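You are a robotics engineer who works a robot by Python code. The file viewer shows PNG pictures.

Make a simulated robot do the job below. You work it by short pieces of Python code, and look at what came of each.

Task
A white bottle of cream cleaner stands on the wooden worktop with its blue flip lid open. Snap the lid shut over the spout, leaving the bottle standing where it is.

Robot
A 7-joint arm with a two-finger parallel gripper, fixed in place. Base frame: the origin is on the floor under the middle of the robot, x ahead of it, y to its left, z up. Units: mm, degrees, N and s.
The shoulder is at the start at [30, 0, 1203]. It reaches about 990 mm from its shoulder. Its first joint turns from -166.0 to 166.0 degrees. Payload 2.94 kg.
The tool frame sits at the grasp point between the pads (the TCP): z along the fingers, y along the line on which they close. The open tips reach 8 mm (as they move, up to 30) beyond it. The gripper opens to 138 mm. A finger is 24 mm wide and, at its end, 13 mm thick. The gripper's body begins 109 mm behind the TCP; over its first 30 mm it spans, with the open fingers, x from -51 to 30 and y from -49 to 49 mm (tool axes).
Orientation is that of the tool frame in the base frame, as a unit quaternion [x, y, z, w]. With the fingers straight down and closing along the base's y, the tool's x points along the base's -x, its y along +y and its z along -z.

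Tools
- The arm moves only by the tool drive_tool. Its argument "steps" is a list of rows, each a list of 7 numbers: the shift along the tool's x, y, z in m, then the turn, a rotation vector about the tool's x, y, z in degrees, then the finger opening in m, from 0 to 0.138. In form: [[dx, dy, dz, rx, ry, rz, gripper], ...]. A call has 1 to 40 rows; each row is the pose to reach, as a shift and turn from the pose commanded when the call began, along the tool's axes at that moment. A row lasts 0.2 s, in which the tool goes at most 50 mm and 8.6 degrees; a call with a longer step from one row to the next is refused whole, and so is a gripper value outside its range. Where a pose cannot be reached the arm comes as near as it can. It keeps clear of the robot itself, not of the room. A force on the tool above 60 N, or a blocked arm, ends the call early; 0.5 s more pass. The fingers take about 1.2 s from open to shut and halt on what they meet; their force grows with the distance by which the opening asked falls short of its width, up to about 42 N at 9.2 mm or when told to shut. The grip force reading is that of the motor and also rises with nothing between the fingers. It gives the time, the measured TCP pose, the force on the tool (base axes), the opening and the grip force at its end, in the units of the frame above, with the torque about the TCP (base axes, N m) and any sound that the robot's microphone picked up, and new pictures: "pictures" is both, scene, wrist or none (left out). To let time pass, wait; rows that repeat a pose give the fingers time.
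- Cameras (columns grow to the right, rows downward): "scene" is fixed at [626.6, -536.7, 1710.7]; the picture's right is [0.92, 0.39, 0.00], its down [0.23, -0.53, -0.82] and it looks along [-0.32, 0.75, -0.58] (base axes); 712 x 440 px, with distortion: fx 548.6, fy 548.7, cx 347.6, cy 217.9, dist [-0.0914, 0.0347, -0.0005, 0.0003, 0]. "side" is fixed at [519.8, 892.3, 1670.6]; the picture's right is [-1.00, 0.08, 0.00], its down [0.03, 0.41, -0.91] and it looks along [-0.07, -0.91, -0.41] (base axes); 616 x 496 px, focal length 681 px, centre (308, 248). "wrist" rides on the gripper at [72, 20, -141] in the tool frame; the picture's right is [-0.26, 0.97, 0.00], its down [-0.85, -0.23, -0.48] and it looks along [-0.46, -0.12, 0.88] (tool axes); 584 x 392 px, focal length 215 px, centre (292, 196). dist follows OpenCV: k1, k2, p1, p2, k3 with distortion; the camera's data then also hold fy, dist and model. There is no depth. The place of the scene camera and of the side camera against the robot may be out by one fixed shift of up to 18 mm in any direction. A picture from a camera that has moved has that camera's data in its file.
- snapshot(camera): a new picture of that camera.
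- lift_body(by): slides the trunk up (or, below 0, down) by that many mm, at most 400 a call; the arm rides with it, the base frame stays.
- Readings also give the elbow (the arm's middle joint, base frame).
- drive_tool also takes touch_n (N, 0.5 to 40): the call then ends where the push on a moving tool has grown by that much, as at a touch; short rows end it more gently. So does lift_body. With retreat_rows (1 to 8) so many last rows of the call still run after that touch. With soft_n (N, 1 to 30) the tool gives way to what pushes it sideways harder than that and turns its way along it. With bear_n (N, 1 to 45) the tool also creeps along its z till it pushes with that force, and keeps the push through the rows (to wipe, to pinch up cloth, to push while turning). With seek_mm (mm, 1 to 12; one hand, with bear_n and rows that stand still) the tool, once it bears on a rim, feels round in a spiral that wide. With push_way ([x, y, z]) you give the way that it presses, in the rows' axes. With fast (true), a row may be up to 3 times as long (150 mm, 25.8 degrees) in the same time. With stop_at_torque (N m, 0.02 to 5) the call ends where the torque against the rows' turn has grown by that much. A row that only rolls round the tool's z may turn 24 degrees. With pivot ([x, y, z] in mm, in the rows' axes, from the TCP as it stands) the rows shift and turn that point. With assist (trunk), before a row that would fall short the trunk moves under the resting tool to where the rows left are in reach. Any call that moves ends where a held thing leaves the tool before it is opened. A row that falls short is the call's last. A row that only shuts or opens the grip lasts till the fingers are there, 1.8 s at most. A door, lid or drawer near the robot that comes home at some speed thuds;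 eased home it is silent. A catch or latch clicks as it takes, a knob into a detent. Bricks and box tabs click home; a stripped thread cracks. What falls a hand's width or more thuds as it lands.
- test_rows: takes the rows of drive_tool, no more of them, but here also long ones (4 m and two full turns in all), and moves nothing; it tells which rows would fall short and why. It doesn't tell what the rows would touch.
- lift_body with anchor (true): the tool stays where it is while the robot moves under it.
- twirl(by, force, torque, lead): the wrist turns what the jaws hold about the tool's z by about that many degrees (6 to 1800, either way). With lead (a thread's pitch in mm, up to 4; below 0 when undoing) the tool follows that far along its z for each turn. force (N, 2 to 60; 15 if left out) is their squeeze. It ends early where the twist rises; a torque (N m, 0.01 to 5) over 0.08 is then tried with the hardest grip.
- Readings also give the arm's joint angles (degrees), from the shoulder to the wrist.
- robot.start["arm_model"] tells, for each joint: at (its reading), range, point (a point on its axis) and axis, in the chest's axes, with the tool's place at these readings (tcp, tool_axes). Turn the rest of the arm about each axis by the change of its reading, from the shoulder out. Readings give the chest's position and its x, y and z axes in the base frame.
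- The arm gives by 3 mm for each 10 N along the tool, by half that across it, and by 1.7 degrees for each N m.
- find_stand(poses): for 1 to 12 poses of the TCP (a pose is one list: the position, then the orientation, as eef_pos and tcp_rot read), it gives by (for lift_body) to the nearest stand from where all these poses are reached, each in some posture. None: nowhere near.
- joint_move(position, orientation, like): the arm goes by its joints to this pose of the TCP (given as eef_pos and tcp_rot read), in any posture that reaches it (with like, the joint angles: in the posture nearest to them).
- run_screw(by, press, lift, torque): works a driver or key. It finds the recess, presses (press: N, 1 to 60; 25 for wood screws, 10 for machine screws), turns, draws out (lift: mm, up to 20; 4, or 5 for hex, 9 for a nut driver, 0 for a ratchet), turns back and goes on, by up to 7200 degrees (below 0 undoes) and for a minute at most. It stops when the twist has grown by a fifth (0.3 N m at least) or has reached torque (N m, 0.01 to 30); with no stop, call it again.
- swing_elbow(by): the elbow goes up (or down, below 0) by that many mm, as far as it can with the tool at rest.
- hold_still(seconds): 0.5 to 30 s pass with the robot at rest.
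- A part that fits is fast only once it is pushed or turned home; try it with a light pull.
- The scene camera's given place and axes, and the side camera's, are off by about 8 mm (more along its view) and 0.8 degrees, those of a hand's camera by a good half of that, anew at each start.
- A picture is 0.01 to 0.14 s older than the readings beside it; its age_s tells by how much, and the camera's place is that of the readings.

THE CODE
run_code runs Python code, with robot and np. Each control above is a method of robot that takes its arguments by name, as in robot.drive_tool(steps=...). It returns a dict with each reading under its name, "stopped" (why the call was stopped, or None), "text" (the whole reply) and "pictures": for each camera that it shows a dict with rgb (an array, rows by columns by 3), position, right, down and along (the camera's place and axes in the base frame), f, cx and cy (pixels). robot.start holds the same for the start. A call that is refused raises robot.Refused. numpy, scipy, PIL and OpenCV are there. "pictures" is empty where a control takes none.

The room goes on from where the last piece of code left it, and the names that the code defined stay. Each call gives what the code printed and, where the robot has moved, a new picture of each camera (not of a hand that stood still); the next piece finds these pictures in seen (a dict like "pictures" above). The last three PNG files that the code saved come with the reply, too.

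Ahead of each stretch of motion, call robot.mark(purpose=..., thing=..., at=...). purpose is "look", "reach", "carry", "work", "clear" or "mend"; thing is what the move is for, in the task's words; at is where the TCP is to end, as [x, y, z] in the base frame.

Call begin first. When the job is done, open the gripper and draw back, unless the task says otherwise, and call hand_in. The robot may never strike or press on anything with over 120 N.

Request:
begin()

```text
The code runs in /workdir/runs/start0.
t: 0.0
eef_pos: [286.4, -207.6, 1388.8]
tcp_rot: [0.0, 1.0, 0.001, 0.0]
ft_force: [1.1, -0.2, 0.1]
ft_torque: [-0.01, 0.05, -0.01]
gripper_width: 137.9
grasp_force: 0.0
joint angles: [39.5, -6.8, 0.5, 86.5, 0.1, 100.2, -39.0]
elbow: [22.4, 5.7, 1564.7]
trunk travel left (down, up): [-423.0, 31.0]
chest position: [1.2, 0.5, 1202.7]
chest axes: [[1.0, 0.0004, 0.0], [-0.0004, 1.0, 0.0], [0.0, 0.0, 1.0]]
at 0 s; pictures: scene, wrist, side
```

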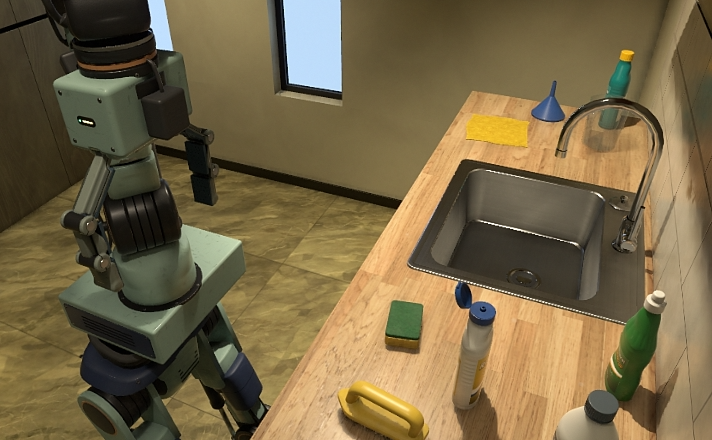

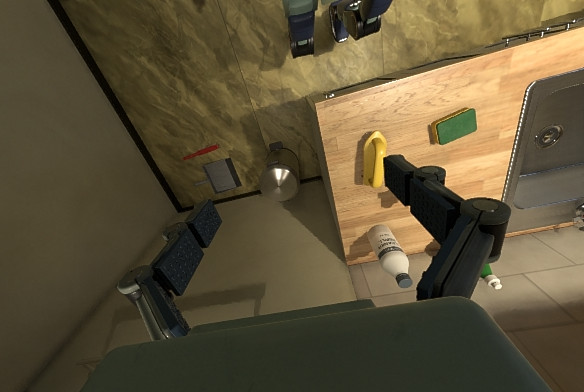

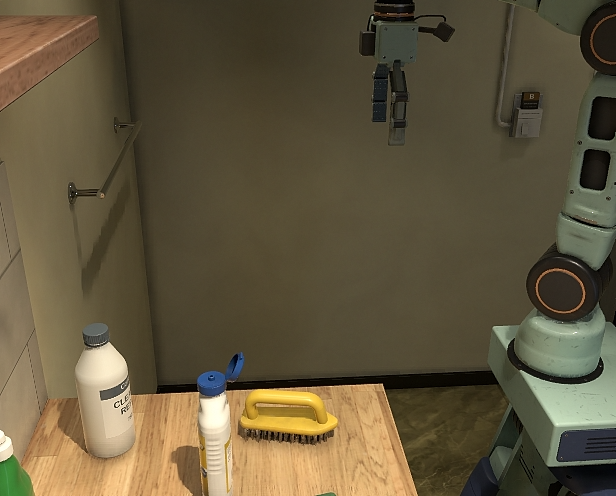

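```python
from PIL import Image
import cv2
S=robot.start
print(S.keys())
print(S['arm_model'])
P=S['pictures']
for k,v in P.items():
    print(k,{a:(b if a!='rgb' else b.shape) for a,b in v.items()})
def crop(p,box,sc,name):
    im=Image.fromarray(p['rgb'] if isinstance(p,dict) else p).crop(box)
    im=im.resize((im.width*sc,im.height*sc),Image.BICUBIC); im.save(name)
crop(P['scene'],(430,265,530,420),7,'a.png')
crop(P['side'],(170,335,270,496),7,'b.png')
```

```text
dict_keys(['stopped', 'text', 't', 'eef_pos', 'tcp_rot', 'ft_force', 'ft_torque', 'gripper_width', 'grasp_force', 'joint angles', 'elbow', 'trunk travel left (down, up)', 'chest position', 'chest axes', 'pictures', 'arm_model'])
{'at': [39.52, -6.77, 0.51, 86.52, 0.06, 100.24, -39.02], 'range': [[-164.0, 164.0], [-84.0, 118.0], [-147.0, 147.0], [2.0, 147.0], [-164.0, 164.0], [-115.0, 115.0], [-172.0, 172.0]], 'point': [[30.0, 0.0, -140.0], [30.0, 0.0, 0.0], [20.2, 8.1, 107.2], [23.7, 5.6, 361.5], [104.6, -59.9, 415.1], [286.6, -207.3, 457.4], [286.6, -207.3, 387.4]], 'axis': [[0.0, 0.0, -1.0], [0.6363, 0.7714, 0.0], [-0.0909, 0.075, 0.993], [0.6295, 0.777, -0.001], [0.7647, -0.6193, 0.1778], [0.6294, 0.7771, 0.0], [0.0, -0.0001, -1.0]], 'slides': [False, False, False, False, False, False, False], 'tcp': [286.6, -207.3, 185.4], 'tool_axes': [[-1.0, -0.0003, 0.0], [-0.0003, 1.0, -0.0001], [0.0, -0.0001, -1.0]]}
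scene {'position': array([ 626.6, -536.7, 1710.7]), 'right': array([0.9193, 0.3935, 0.    ]), 'down': array([ 0.2279, -0.5324, -0.8153]), 'along': array([-0.3208,  0.7495, -0.5791]), 'f': 548.6, 'cx': 347.6, 'cy': 217.9, 'fy': 548.7, 'dist': array([-0.0914,  0.0347, -0.0005,  0.0003,  0.    ]), 'model': 'radial', 'age_s': 0.055, 'rgb': (440, 712, 3)}
wrist {'position': array([ 213.3, -188.8, 1529. ]), 'right': array([2.616e-01, 9.652e-01, 6.000e-04]), 'down': array([ 0.8484, -0.2303,  0.4767]), 'along': array([ 0.4602, -0.1241, -0.8791]), 'f': 215.3, 'cx': 292.0, 'cy': 196.0, 'age_s': 0.031, 'rgb': (392, 584, 3)}
side {'position': array([ 519.8,  892.3, 1670.6]), 'right': array([-0.9967,  0.0817,  0.    ]), 'down': array([ 0.0338,  0.4125, -0.9103]), 'along': array([-0.0744, -0.9073, -0.4139]), 'f': 681.4, 'cx': 308.0, 'cy': 248.0, 'age_s': 0.048, 'rgb': (496, 616, 3)}
at 0 s; pictures: a.png, b.png
```

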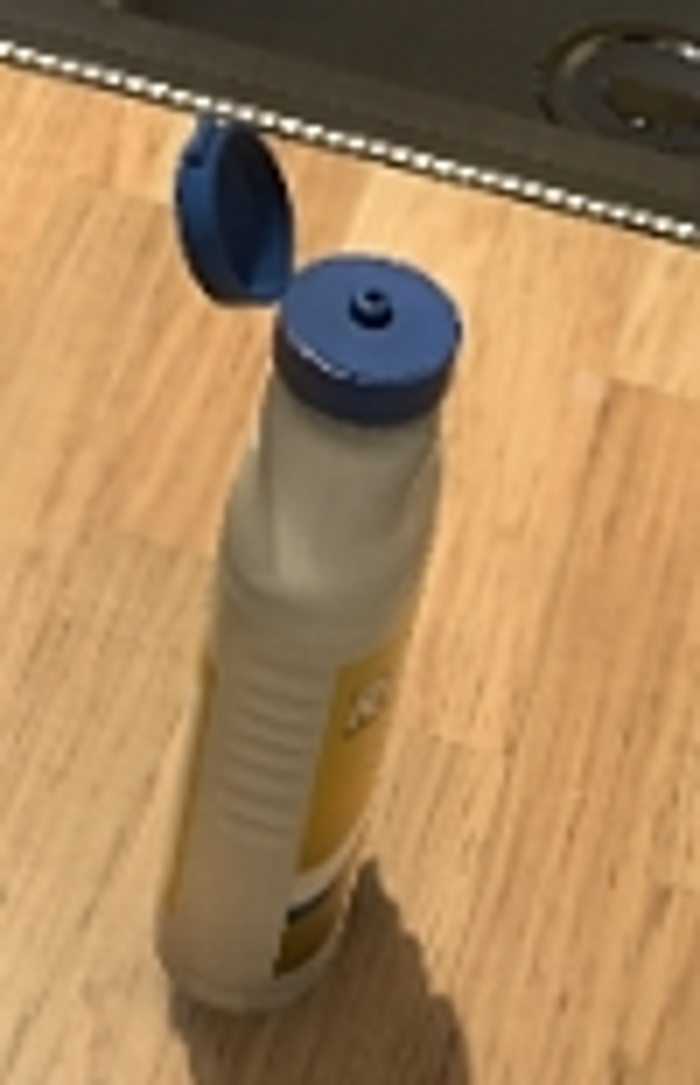

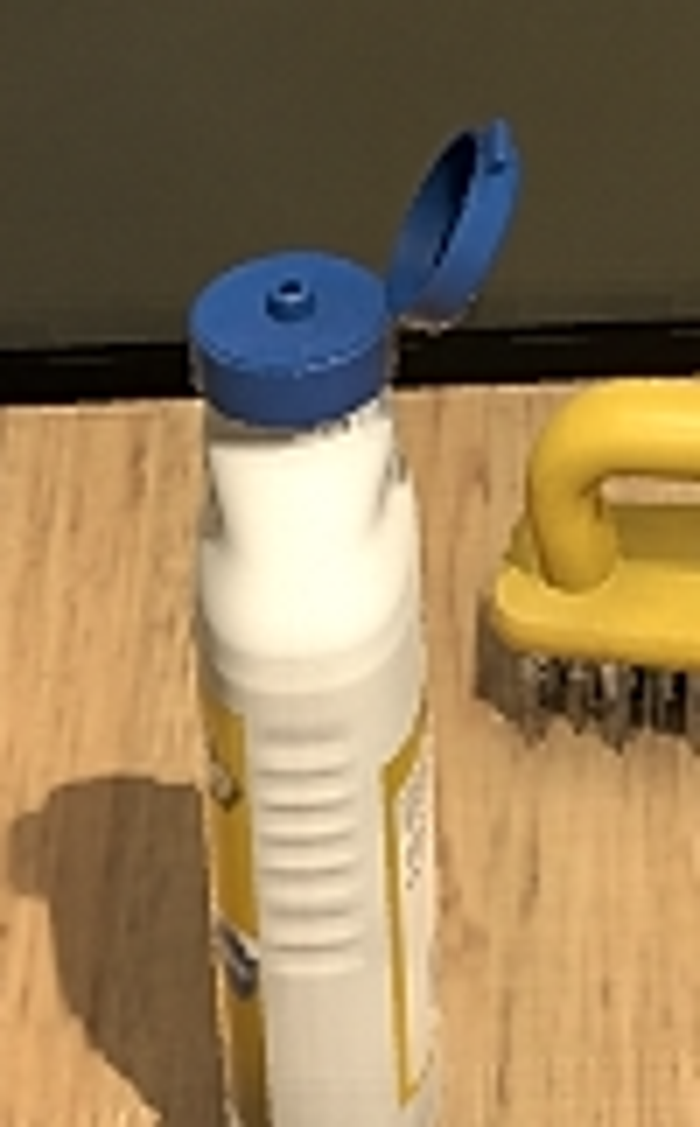

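```python
def ray(p,uv):
    K=np.array([[p['f'],0,p['cx']],[0,p.get('fy',p['f']),p['cy']],[0,0,1.]])
    d=p.get('dist',np.zeros(5))
    n=cv2.undistortPoints(np.array([[uv]],float),K,np.array(d,float))[0,0]
    r=np.array(p['right'])*n[0]+np.array(p['down'])*n[1]+np.array(p['along'])
    return np.array(p['position'],float),r/np.linalg.norm(r)
def proj(p,X):
    X=np.atleast_2d(np.array(X,float))-p['position']
    C=np.stack([X@p['right'],X@p['down'],X@p['along']],1)
    K=np.array([[p['f'],0,p['cx']],[0,p.get('fy',p['f']),p['cy']],[0,0,1.]])
    return cv2.projectPoints(C,np.zeros(3),np.zeros(3),K,np.array(p.get('dist',np.zeros(5)),float))[0][:,0]
def tri(*rs):
    A=np.zeros((3,3));b=np.zeros(3)
    for o,d in rs:
        M=np.eye(3)-np.outer(d,d);A+=M;b+=M@o
    X=np.linalg.solve(A,b)
    return X,[round(float(np.linalg.norm(np.cross(X-o,d))),1) for o,d in rs]
def onz(p,uv,z):
    o,d=ray(p,uv);return o+d*(z-o[2])/d[2]
sa=lambda x,y:(430+x/7-.5,265+y/7-.5)
sb=lambda x,y:(170+x/7-.5,335+y/7-.5)
for n,a,b in [('spout',(372,297),(291,288)),('captop',(368,318),(290,311)),('tab',(200,135),(500,135)),('hinge',(285,290),(392,310))]:
    print(n,tri(ray(P['scene'],sa(*a)),ray(P['side'],sb(*b))))
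for n,a,b in [('greycap',(602,400),(95.5,329)),('greencap',(657,294),(0,433))]:
    print(n,tri(ray(P['scene'],a),ray(P['side'],b)))
print('TCP',proj(P['side'],S['eef_pos']))
crop(P['side'],(340,0,470,160),6,'a.png')
crop(P['wrist'],(290,20,584,330),3,'b.png')
crop(P['scene'],(300,240,712,440),3,'c.png')
```

```text
spout (array([ 584.97404726,   96.05990511, 1117.92573791]), [4.5, 4.5])
captop (array([ 585.309729  ,   95.50179914, 1112.08641554]), [4.8, 4.8])
tab (array([ 542.48183716,   95.0125105 , 1151.14030319]), [4.4, 4.4])
hinge (array([ 565.77070679,   96.76232083, 1112.14596765]), [4.1, 4.1])
greycap (array([ 763.98432275,  -22.55927781, 1128.93540657]), [4.8, 4.8])
greencap (array([ 832.11602131,  214.66780168, 1131.81969544]), [1.5, 1.5])
TCP [[393.94269458 124.54995912]]
at 0 s; pictures: a.png, b.png, c.png
```

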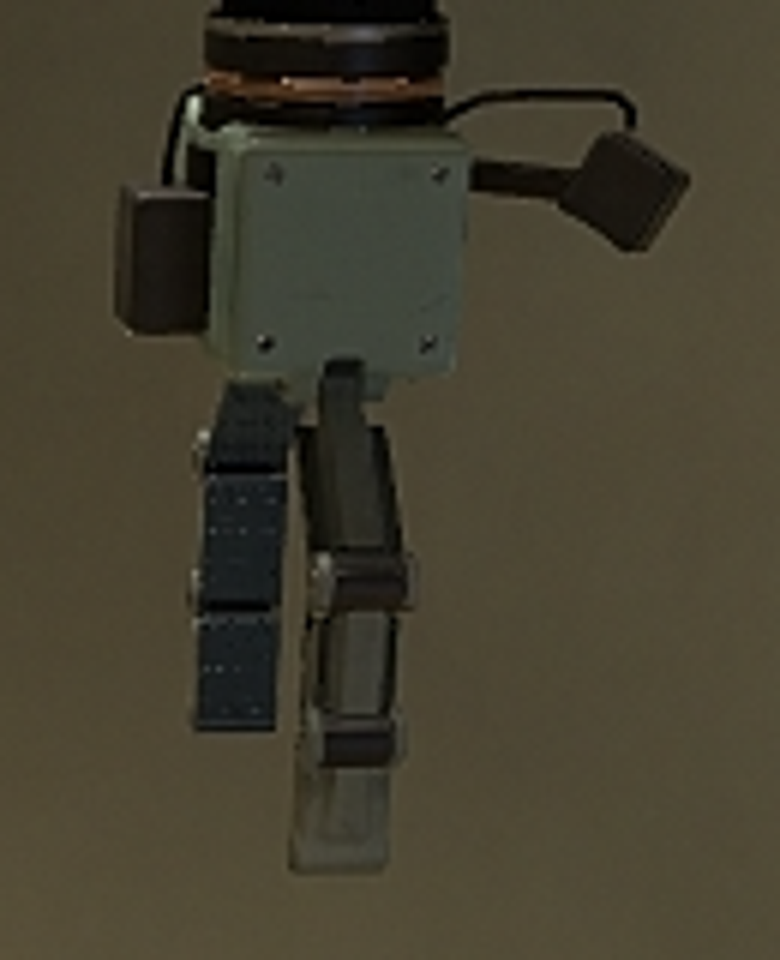

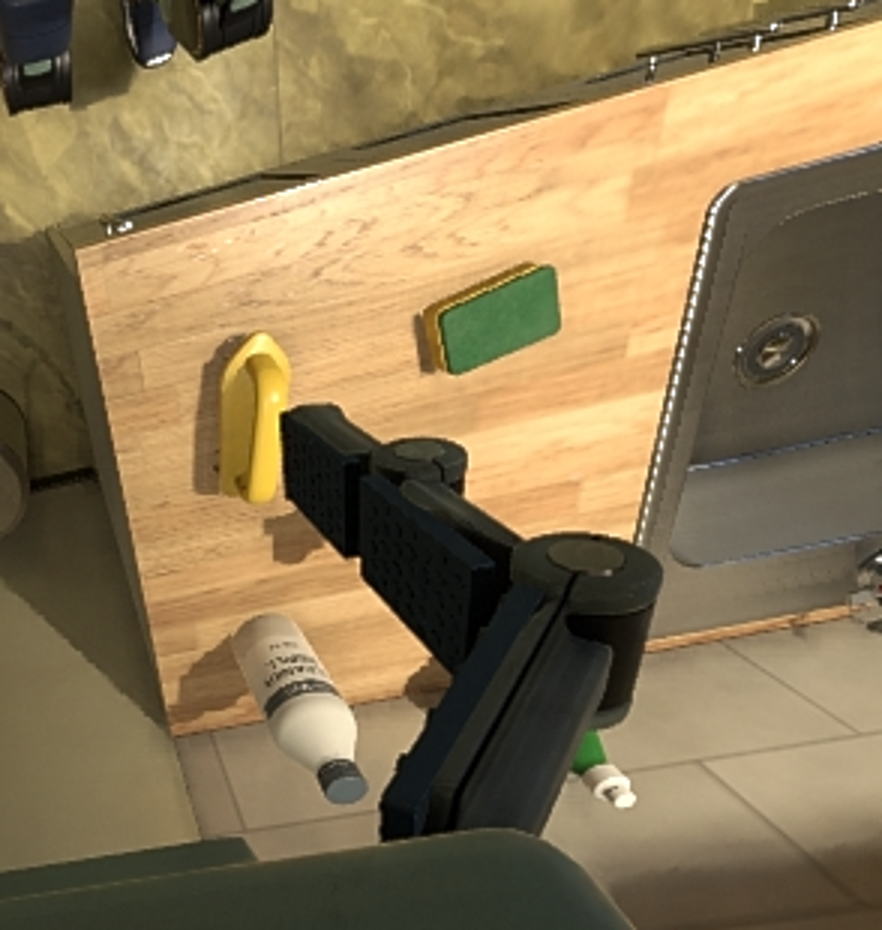

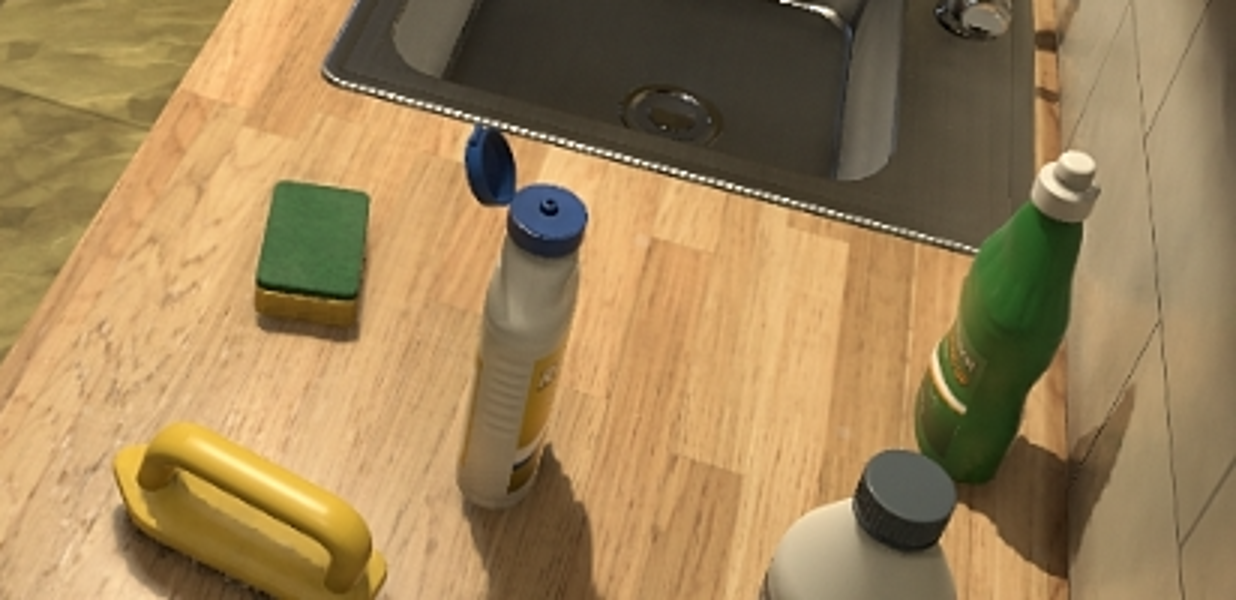

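```python
from scipy.spatial.transform import Rotation as Rot
cmd_p=np.array(S['eef_pos'],float); cmd_R=Rot.from_quat(S['tcp_rot'])
def rows_for(pts,Rs=None,g=0.0):
    rows=[]
    for i,p in enumerate(pts):
        d=cmd_R.inv().apply(np.array(p,float)-cmd_p)/1000
        rv=(cmd_R.inv()*Rs[i]).as_rotvec(degrees=True) if Rs is not None else np.zeros(3)
        gg=g[i] if hasattr(g,'__len__') else g
        rows.append([*map(float,d),*map(float,rv),float(gg)])
    return rows
def ease(n):
    t=np.arange(1,n+1)/n; return t*t*(3-2*t)
def show(r):
    print({k:r[k] for k in ['stopped','t','eef_pos','tcp_rot','ft_force','ft_torque','gripper_width','grasp_force']})
goal=np.array([462,32,1222.])
n=14
pts=[cmd_p+(goal-cmd_p)*s for s in ease(n)]
g=[max(0,0.138*(1-(i+1)/9)) for i in range(n)]
rows=rows_for(pts,g=g)
print(robot.test_rows(steps=rows+rows_for([[510,95,1160],[585,95,1165],[585,95,1140]]))['text'])
```

```text
every row is in reach
at 0 s; pictures: scene, wrist, side
```

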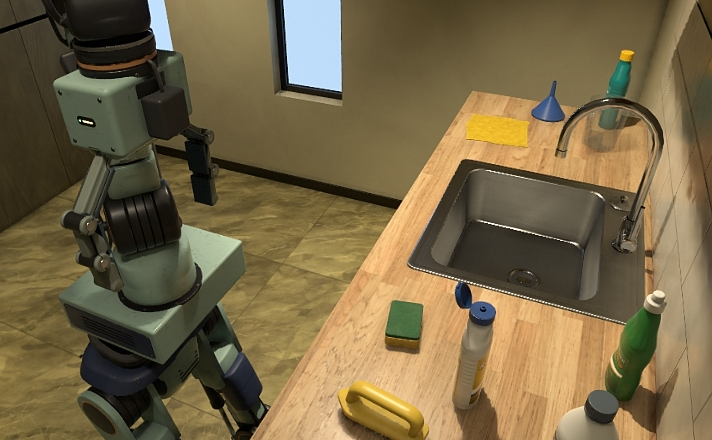

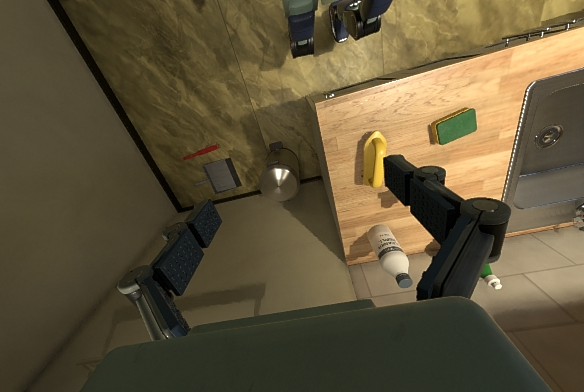

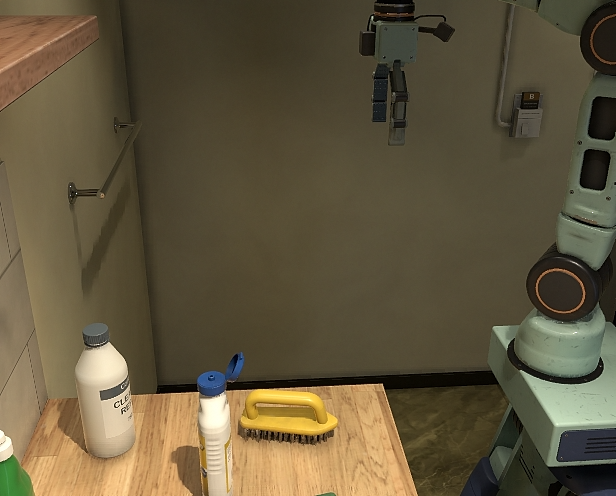

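```python
robot.mark(purpose="reach",thing="blue flip lid",at=goal.tolist())
r1=robot.drive_tool(steps=rows,pictures="both")
cmd_p=goal.copy()
show(r1)
P1={c:robot.snapshot(camera=c)['pictures'][c] for c in ['scene','side','wrist']}
for c in P1: print(c,proj(P1[c],[r1['eef_pos'],[585,95,1112]]))
```

```text
{'stopped': None, 't': 3.3, 'eef_pos': [461.5, 33.2, 1220.2], 'tcp_rot': [0.0, 1.0, -0.002, 0.002], 'ft_force': [0.0, -0.6, 0.0], 'ft_torque': [-0.04, 0.04, -0.01], 'gripper_width': 0.1, 'grasp_force': 32.5}
scene [[399.56504082 260.10472299]
 [484.91492    310.79649038]]
side [[299.51542726 285.67909611]
 [214.64150696 378.44155399]]
wrist [[291.4857042  195.97952393]
 [356.73245004 223.09536416]]
at 3 s; pictures: scene, wrist, side
```

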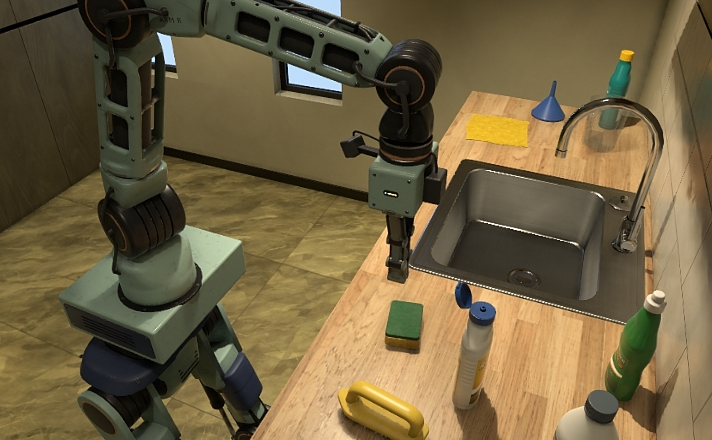

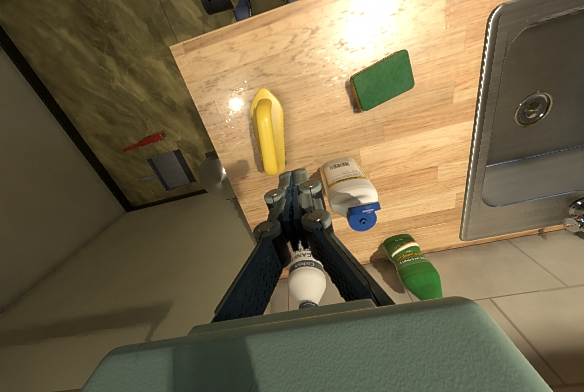

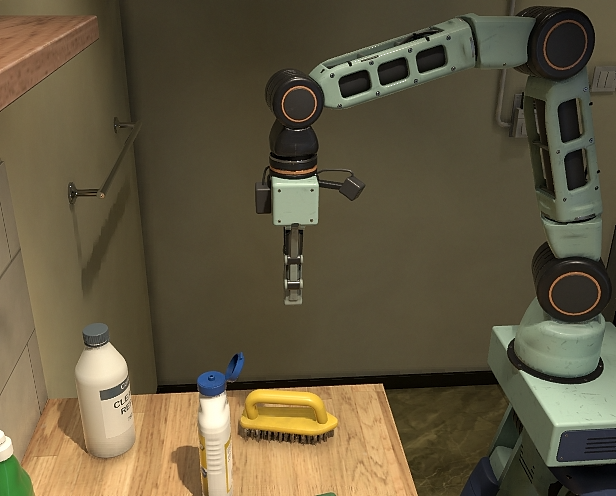

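```python
def avg(c,n=6):
    ps=[robot.snapshot(camera=c)['pictures'][c] for _ in range(n)]
    p=dict(ps[-1]); p['rgb']=np.mean([q['rgb'] for q in ps],0).round().astype(np.uint8); return p
P1={c:avg(c) for c in ['scene','side','wrist']}
def gam(p,g=0.65): return (255*(p['rgb']/255.)**g).astype(np.uint8)
crop(gam(P1['scene']),(375,235,505,335),9,'a.png')
crop(gam(P1['side']),(190,270,320,410),8,'b.png')
crop(gam(P1['wrist']),(260,145,400,245),9,'c.png')
print({a:b for a,b in P1['wrist'].items() if a!='rgb'})
```

```text
{'position': array([ 387.2,   53.9, 1361.5]), 'right': array([ 2.634e-01,  9.647e-01, -1.000e-04]), 'down': array([ 0.8467, -0.2312,  0.4792]), 'along': array([ 0.4623, -0.1262, -0.8777]), 'f': 215.3, 'cx': 292.0, 'cy': 196.0, 'age_s': 0.05}
at 3 s; pictures: a.png, b.png, c.png
```

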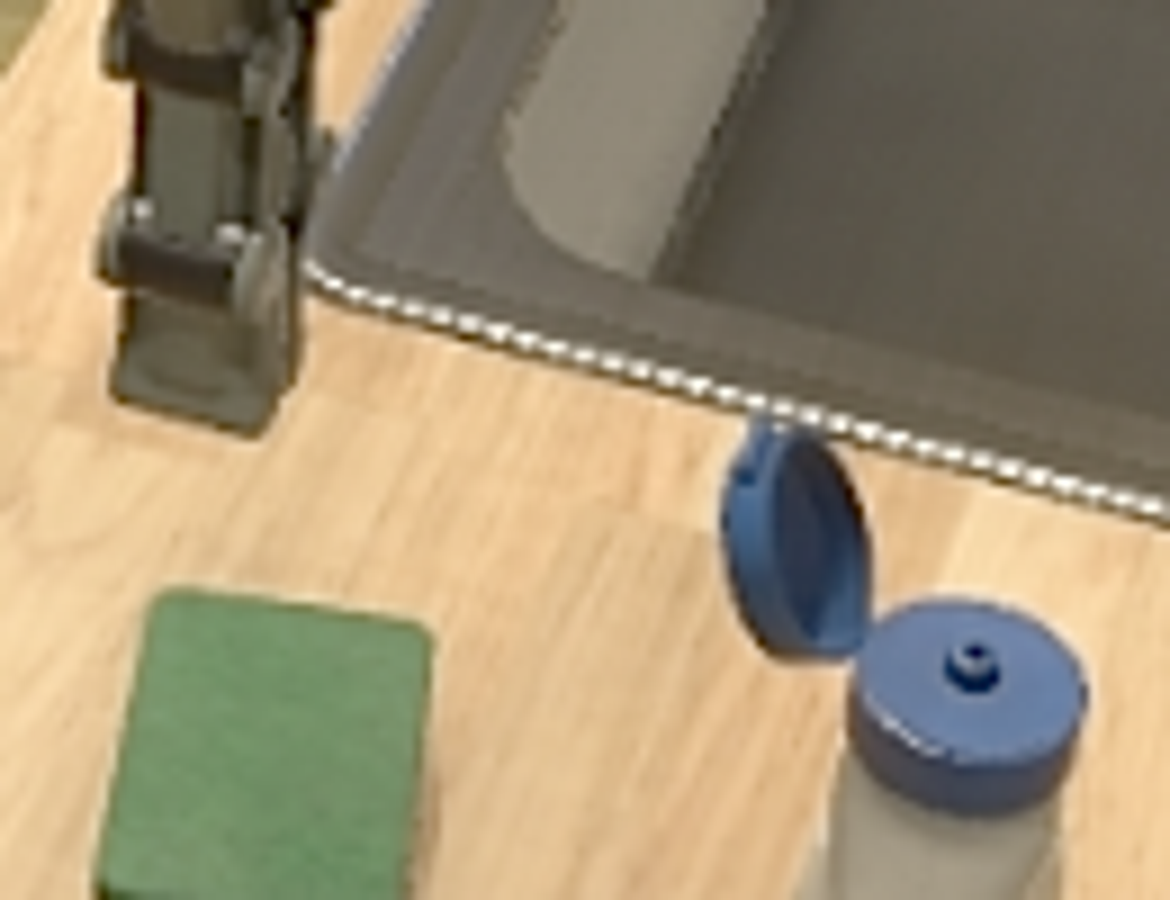

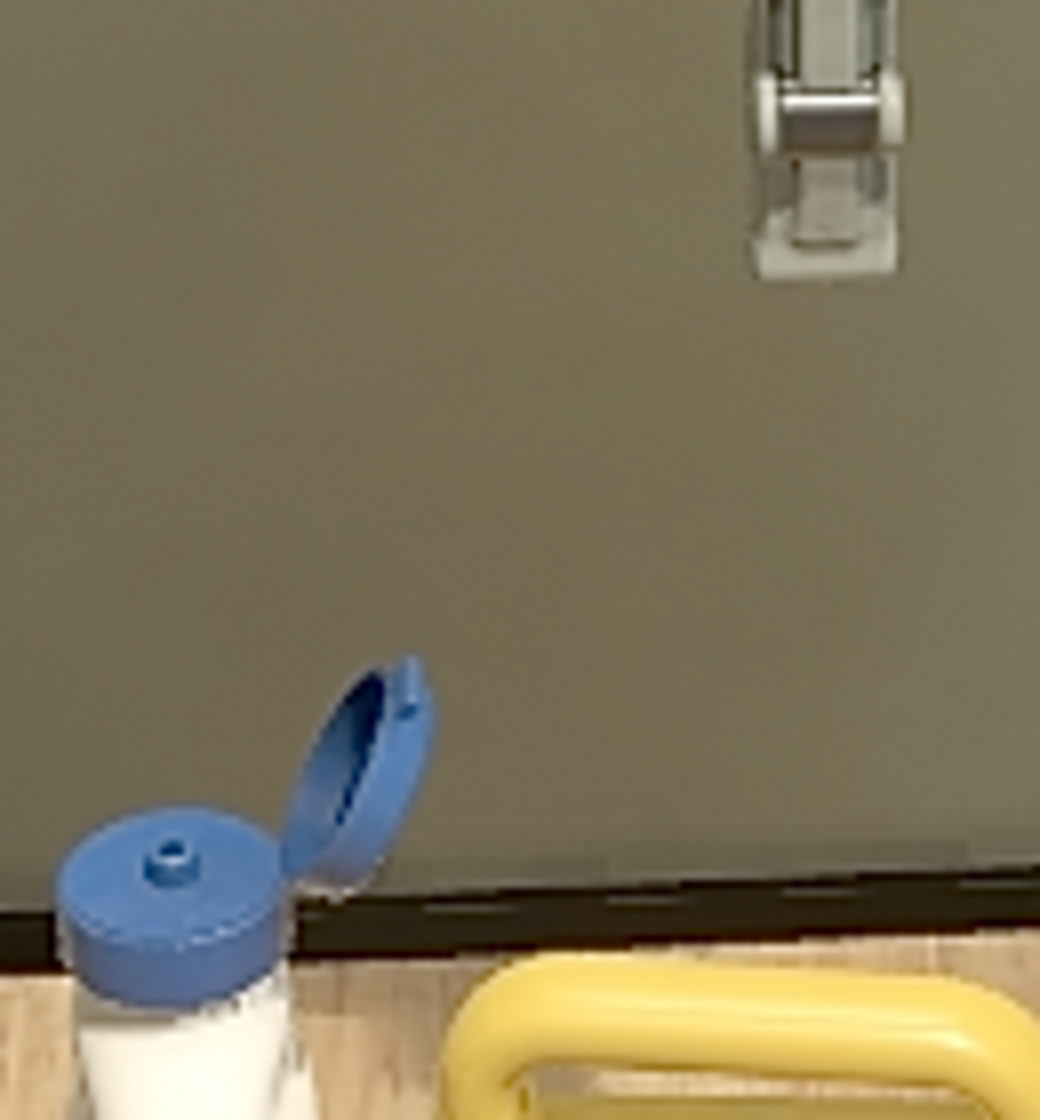

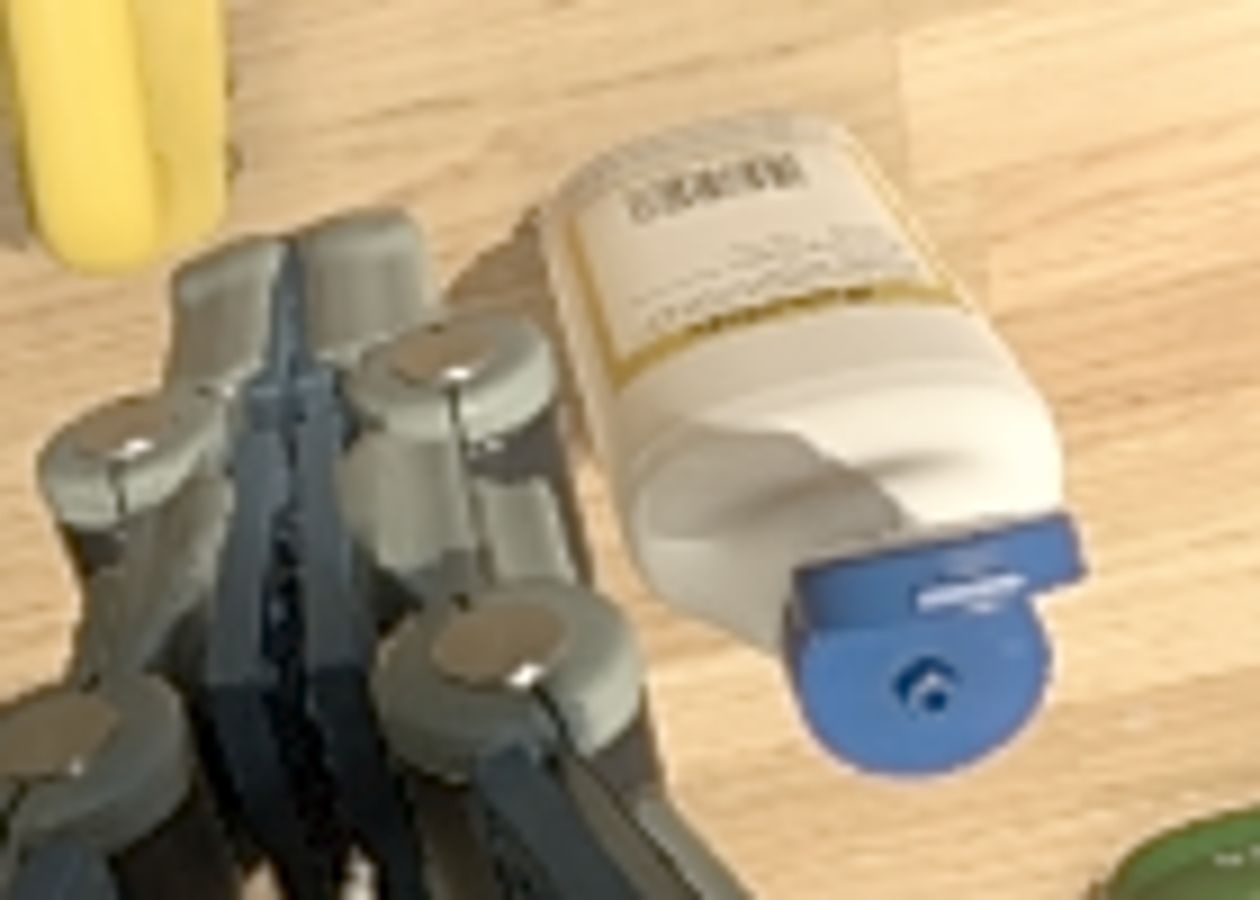

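```python
from scipy.optimize import least_squares
ca=lambda x,y:(375+x/9-.5,235+y/9-.5)
cb=lambda x,y:(190+x/8-.5,270+y/8-.5)
cc=lambda x,y:(260+x/9-.5,145+y/9-.5)
T1=np.array(r1['eef_pos']);R1=Rot.from_quat(r1['tcp_rot'])
T0=np.array(S['eef_pos']);R0=Rot.from_quat(S['tcp_rot'])
def adj(p,dt,dr,Rt=None):
    q=dict(p)
    if Rt is not None: dt=Rt.apply(dt); dr=Rt.apply(dr)
    R=Rot.from_rotvec(dr,degrees=True)
    q['position']=p['position']+dt
    for k in ['right','down','along']: q[k]=R.apply(p[k])
    return q
names=['spout','tab','grey','green','cap']
X0=np.array([[578,97,1118],[535,97,1151],[758,-22,1129],[826,214,1131],[578,97,1112]],float)
obs=[('scene','spout',ca(974,655)),('side','spout',cb(172,848)),('w1','spout',cc(932,697)),
('scene','tab',ca(752,447)),('side','tab',cb(409,678)),('w1','tab',cc(972,592)),
('scene','grey',(602,400.5)),('side','grey',(95.5,329)),('w0','grey',(290+346/3-.5,20+788/3-.5)),
('scene','green',(300+1077/3-.5,240+160/3-.5)),('w0','green',(290+626/3-.5,20+800/3-.5)),
('scene','cap',ca(970,680)),('side','cap',cb(171,876))]
def cams(x):
    sh=x[18:21]
    return {'scene':adj(P1['scene'],x[0:3]+sh,x[3:6]),'side':adj(P1['side'],x[6:9]+sh,x[9:12]),'w1':adj(P1['wrist'],x[12:15],x[15:18],R1),'w0':adj(P['wrist'],x[12:15],x[15:18],R0)}
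def res(x):
    C=cams(x);L=x[21];X=dict(zip(names,x[22:].reshape(-1,3)))
    r=[x[0:3]/6,x[3:6]/.5,x[6:9]/6,x[9:12]/.5,x[12:15]/3,x[15:18]/.3,x[18:21]/8,[(L-28)/3]]
    for c,n,uv in obs: r.append((proj(C[c],X[n])[0]-uv)/.5)
    tp=lambda v,T=T1,R=R1:T+R.apply(v)
    r.append((proj(C['scene'],tp([0,-11,L]))[0]-ca(185,419))/.6)
    r.append((proj(C['side'],tp([0,11,L]))[0]-cb(827,276))/.6)
    r.append((proj(C['w1'],tp([11.5,0,L]))[0]-cc(292,230))/.6)
    r.append((proj(C['side'],tp([0,80,8],T0,R0))[0]-(340+340/6-.5,872/6-.5))/1)
    r.append((proj(C['side'],tp([0,-69,8],T0,R0))[0]-(340+236/6-.5,731/6-.5))/1)
    r.append((X['spout'][:2]-X['cap'][:2])/.3)
    return np.concatenate(r)
sol=least_squares(res,np.r_[np.zeros(21),28,X0.ravel()])
np.set_printoptions(precision=2,suppress=True)
print(sol.x[:22]);print(dict(zip(names,sol.x[22:].reshape(-1,3))));print(sol.fun[22:])
print(np.sqrt(np.diag(np.linalg.inv(sol.jac.T@sol.jac)))[21:])
C=cams(sol.x)
```

```text
[ 0.76 -2.46  0.47  0.03  0.17 -0.1  -0.76  4.92  0.7  -0.07  0.4  -0.37
  1.59 -3.06 -0.86  0.05 -0.1  -0.14 -0.    4.36  2.09 24.5 ]
{'spout': array([ 580.48,  100.08, 1118.15]), 'tab': array([ 538.08,  100.09, 1151.36]), 'grey': array([ 759.61,  -21.12, 1128.96]), 'green': array([ 833.36,  219.65, 1134.26]), 'cap': array([ 580.55,  100.08, 1112.47])}
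[-0.26  0.14 -0.36  0.22  0.1   0.45  0.22 -0.12 -0.2  -0.18 -0.09 -0.37
  0.    0.32  0.2  -0.    0.61  0.21  0.08 -0.22 -0.24 -0.14 -0.35 -0.09
  0.21  0.    0.32 -0.08  0.15  0.44 -0.31 -0.04  0.07 -0.79  0.12 -0.04
 -0.23 -0.01]
[1.89 1.02 1.06 2.34 0.84 0.95 2.15 1.99 2.01 2.72 3.   4.01 4.09 1.02
 1.09 2.44]
at 3 s; pictures: none, as the robot has not moved
```

```python
from PIL import ImageDraw
cap=sol.x[22:].reshape(-1,3)[4].copy(); L=sol.x[21]
def model(ang,r=20.3,h=9.5,c=None):
    c=cap if c is None else c
    t=np.linspace(0,2*np.pi,50); circ=np.stack([r*np.cos(t),r*np.sin(t),0*t],1)
    H=np.array([-r-0.5,0,0.5]);R=Rot.from_rotvec([0,-ang,0],degrees=True)
    return [c+circ,c+H+R.apply(circ+[0,0,.5]-H),c+H+R.apply(circ+[0,0,h]-H)]
def over(p,box,sc,curves):
    im=Image.fromarray(gam(p)).crop(box); im=im.resize((im.width*sc,im.height*sc),Image.BICUBIC)
    d=ImageDraw.Draw(im)
    for cv,col in zip(curves,['red','yellow','lime','cyan','magenta']):
        uv=(proj(p,cv)+.5-box[:2])*sc; d.line([tuple(u) for u in uv],fill=col,width=1)
    return im
m=model(118)
ims=[over(C['scene'],(445,272,505,332),9,m),over(C['side'],(190,344,250,404),9,m),over(C['w1'],(332,184,392,244),9,m)]
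Image.fromarray(np.hstack(ims)).save('a.png')
t=np.linspace(0,2*np.pi,50)
base=[np.stack([cap[0]+22*np.cos(t),cap[1]+38*np.sin(t),0*t+900],1)]
ims=[over(C['scene'],(430,350,510,430),7,base),over(C['w1'],(310,145,390,225),7,base)]
Image.fromarray(np.hstack(ims)).save('b.png')
```

```text
at 3 s; pictures: a.png, b.png
```

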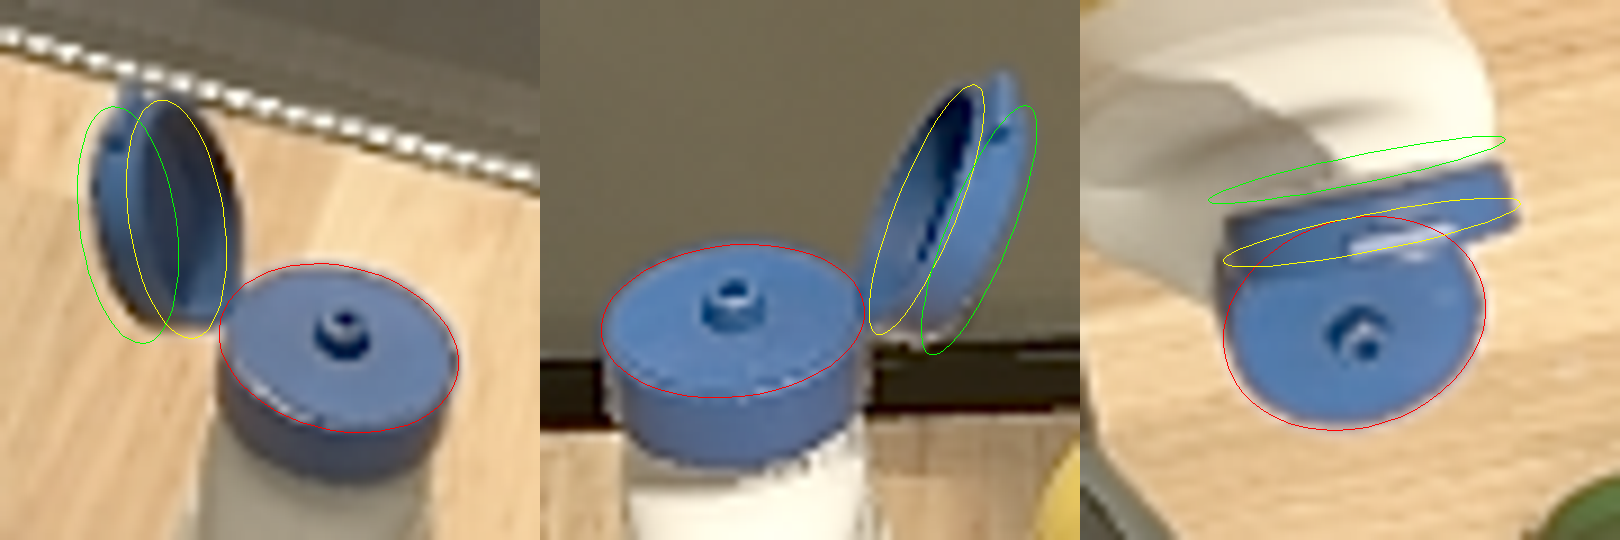

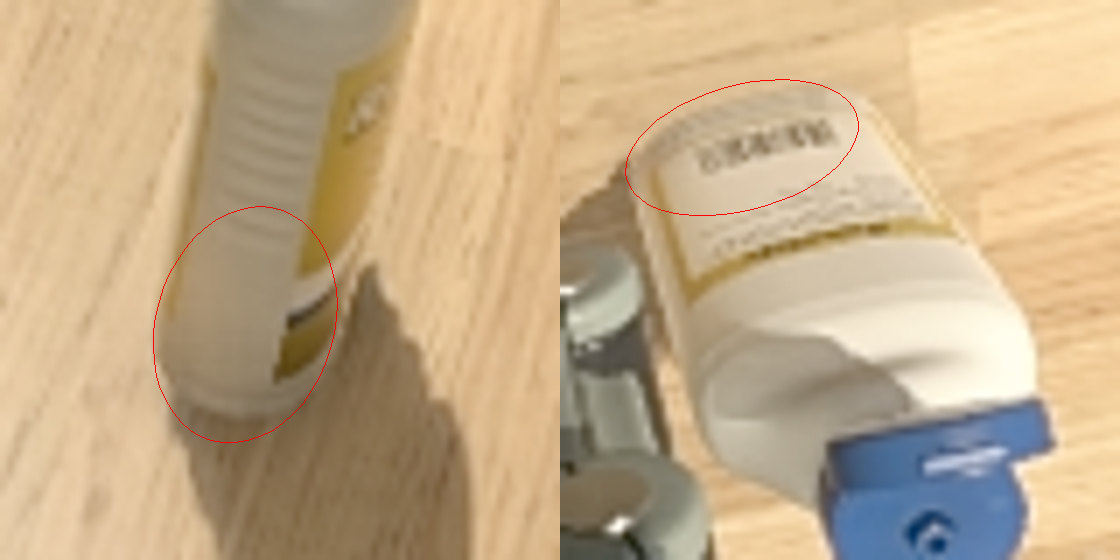

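```python
goal=np.array([513,99.5,1168.5])
a=cmd_p.copy(); b=np.array([492,92,1175.])
pts=[(1-s)**2*a+2*s*(1-s)*b+s*s*goal for s in ease(7)]
robot.mark(purpose="reach",thing="blue flip lid",at=goal.tolist())
r2=robot.drive_tool(steps=rows_for(pts)); cmd_p=goal.copy(); show(r2)
def look(r,ang=None):
    global Pn,Cn
    Pn={c:avg(c,4) for c in ['scene','side','wrist']}
    x=sol.x;sh=x[18:21];Rt=Rot.from_quat(r['tcp_rot'])
    Cn={'scene':adj(Pn['scene'],x[0:3]+sh,x[3:6]),'side':adj(Pn['side'],x[6:9]+sh,x[9:12]),'wrist':adj(Pn['wrist'],x[12:15],x[15:18],Rt)}
    tip=np.array(r['eef_pos'])+Rt.apply([[12,11,L],[-12,11,L],[-12,-11,L],[12,-11,L],[12,11,L]])
    m=[model(0)[0],tip]+(model(ang)[1:] if ang is not None else [])
    ims=[over(Cn['scene'],(430,255,510,335),7,m),over(Cn['side'],(185,325,265,405),7,m),over(Cn['wrist'],(255,140,335,220),7,m)]
    Image.fromarray(np.hstack(ims)).save('a.png')
look(r2)
```

```text
{'stopped': None, 't': 5.0, 'eef_pos': [514.0, 98.9, 1168.1], 'tcp_rot': [0.0, 1.0, -0.002, 0.002], 'ft_force': [-0.5, 0.7, 0.7], 'ft_torque': [-0.01, 0.0, 0.02], 'gripper_width': 0.1, 'grasp_force': 33.3}
at 5 s; pictures: scene, wrist, side, a.png
```

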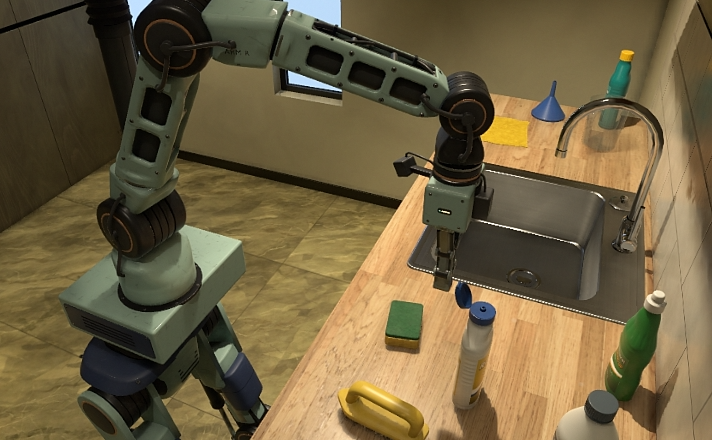

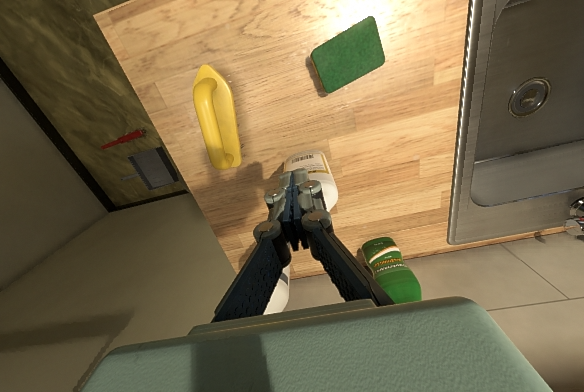

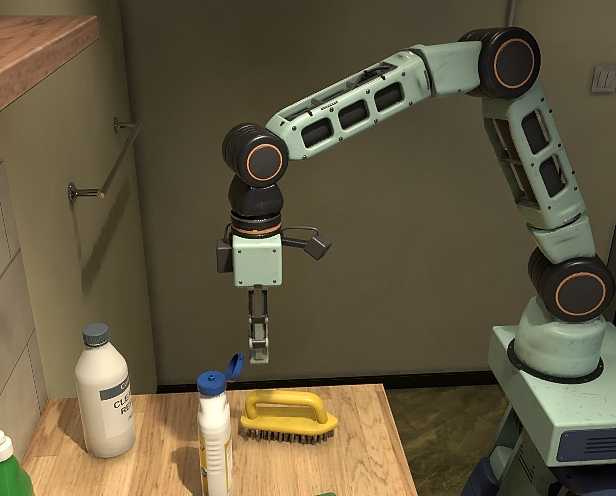

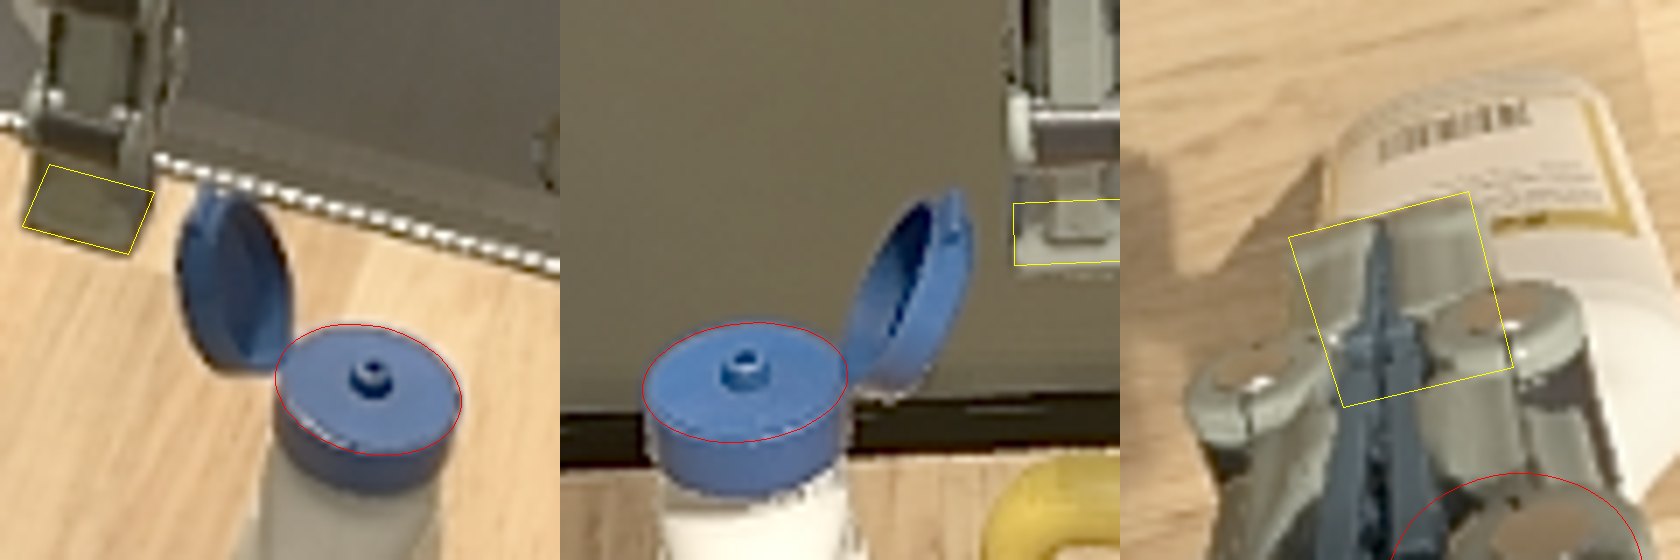

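```python
L=25.8
H=np.array([561,100.,1113.])
def tcp_at(th,s=30,h=9.5):
    t=np.radians(th)
    return H+np.array([s*np.cos(t)-h*np.sin(t)-12,0,s*np.sin(t)+h*np.cos(t)+L])
goal=tcp_at(78); print(goal)
pts=[cmd_p+(goal-cmd_p)*s for s in np.arange(1,8)/7]
robot.mark(purpose="work",thing="blue flip lid",at=tcp_at(0).tolist())
r3=robot.drive_tool(steps=rows_for(pts),touch_n=3); show(r3)
if r3['stopped'] is None: cmd_p=goal.copy()
look(r3,78)
```

```text
[ 545.94  100.   1170.12]
{'stopped': None, 't': 6.8, 'eef_pos': [546.2, 100.9, 1169.0], 'tcp_rot': [0.0, 1.0, -0.001, 0.002], 'ft_force': [-0.2, 1.2, 0.1], 'ft_torque': [-0.03, 0.02, 0.01], 'gripper_width': 0.1, 'grasp_force': 32.7}
at 7 s; pictures: scene, wrist, side, a.png
```

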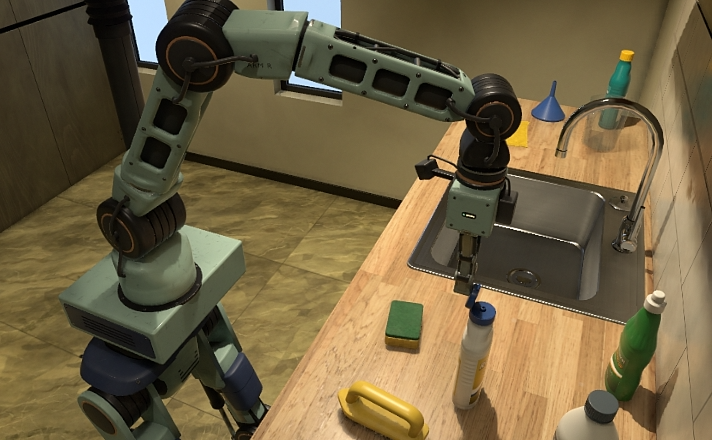

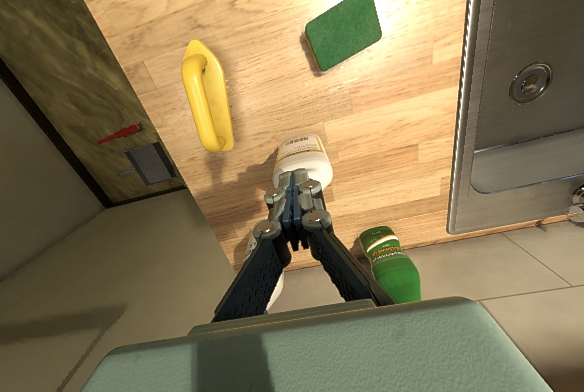

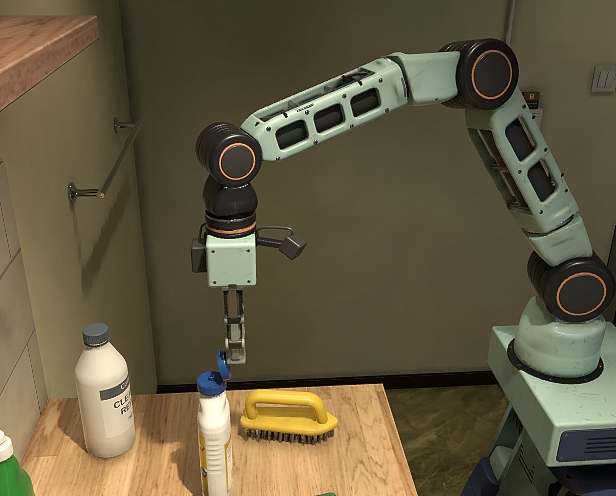

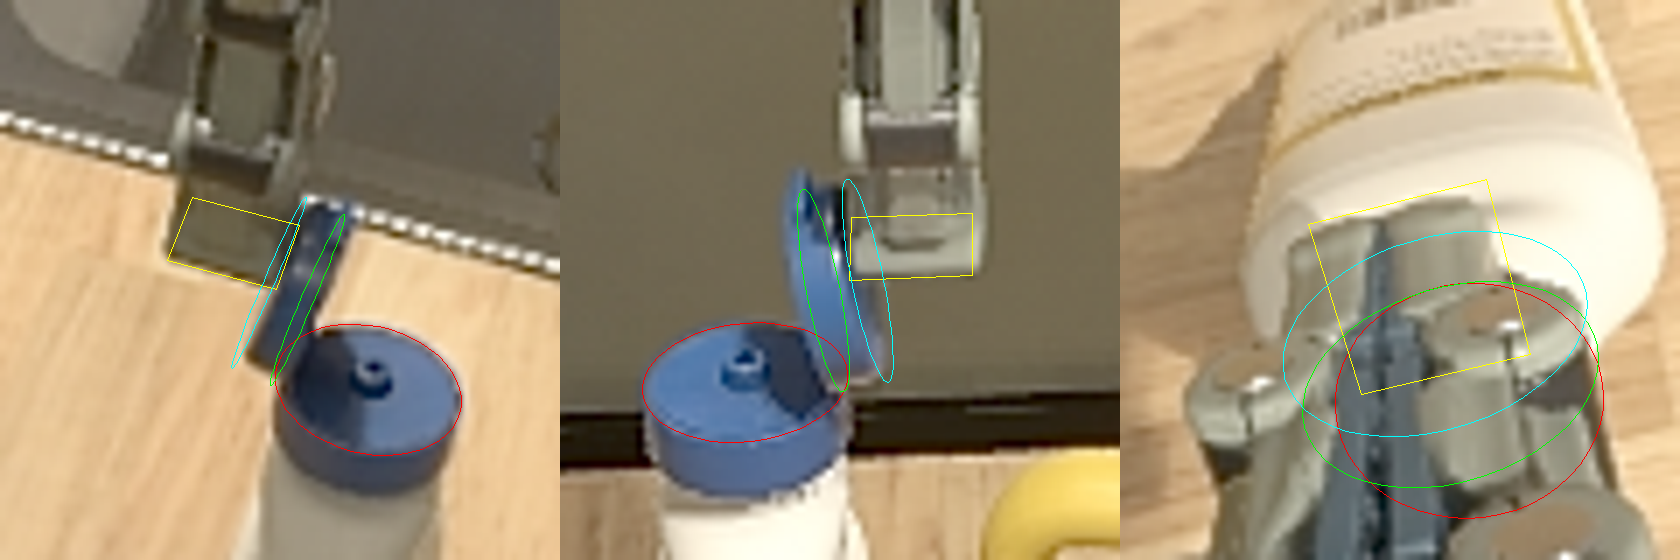

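```python
L=25.3
pts=[tcp_at(t,s=30.5) for t in [69,60,51,42,34,26,19,13,8,4,0]]
print(np.array(pts))
r4=robot.drive_tool(steps=rows_for(pts),touch_n=4); print(r4['text'])
if r4['stopped'] is None: cmd_p=pts[-1].copy()
look(r4)
```

```text
[[ 551.06  100.   1170.18]
 [ 556.02  100.   1169.46]
 [ 560.81  100.   1167.98]
 [ 565.31  100.   1165.77]
 [ 568.97  100.   1163.23]
 [ 572.25  100.   1160.21]
 [ 574.75  100.   1157.21]
 [ 576.58  100.   1154.42]
 [ 577.88  100.   1151.95]
 [ 578.76  100.   1149.9 ]
 [ 579.5   100.   1147.8 ]]
t: 9.6
eef_pos: [578.0, 99.3, 1152.1]
tcp_rot: [0.0, 1.0, -0.001, 0.003]
ft_force: [0.1, -0.8, 1.0]
ft_torque: [0.0, 0.03, 0.0]
gripper_width: 0.1
grasp_force: 35.9
joint angles: [6.1, 32.5, 25.5, 76.8, -14.1, 73.5, 19.9]
elbow: [249.8, -9.0, 1488.0]
joints allow a turn about the tool's z of: [170.0, -220.0]
trunk travel left (down, up): [-422.0, 31.0]
chest position: [0.6, -1.2, 1202.6]
chest axes: [[1.0, 0.0, 0.0001], [0.0, 1.0, 0.0], [-0.0001, 0.0, 1.0]]
heard: click
stopped in row 11: the force on the tool changed by as much as was asked; the commanded pose now lies on the row's line, as far along as the tool got
at 10 s; pictures: scene, wrist, side, a.png
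```

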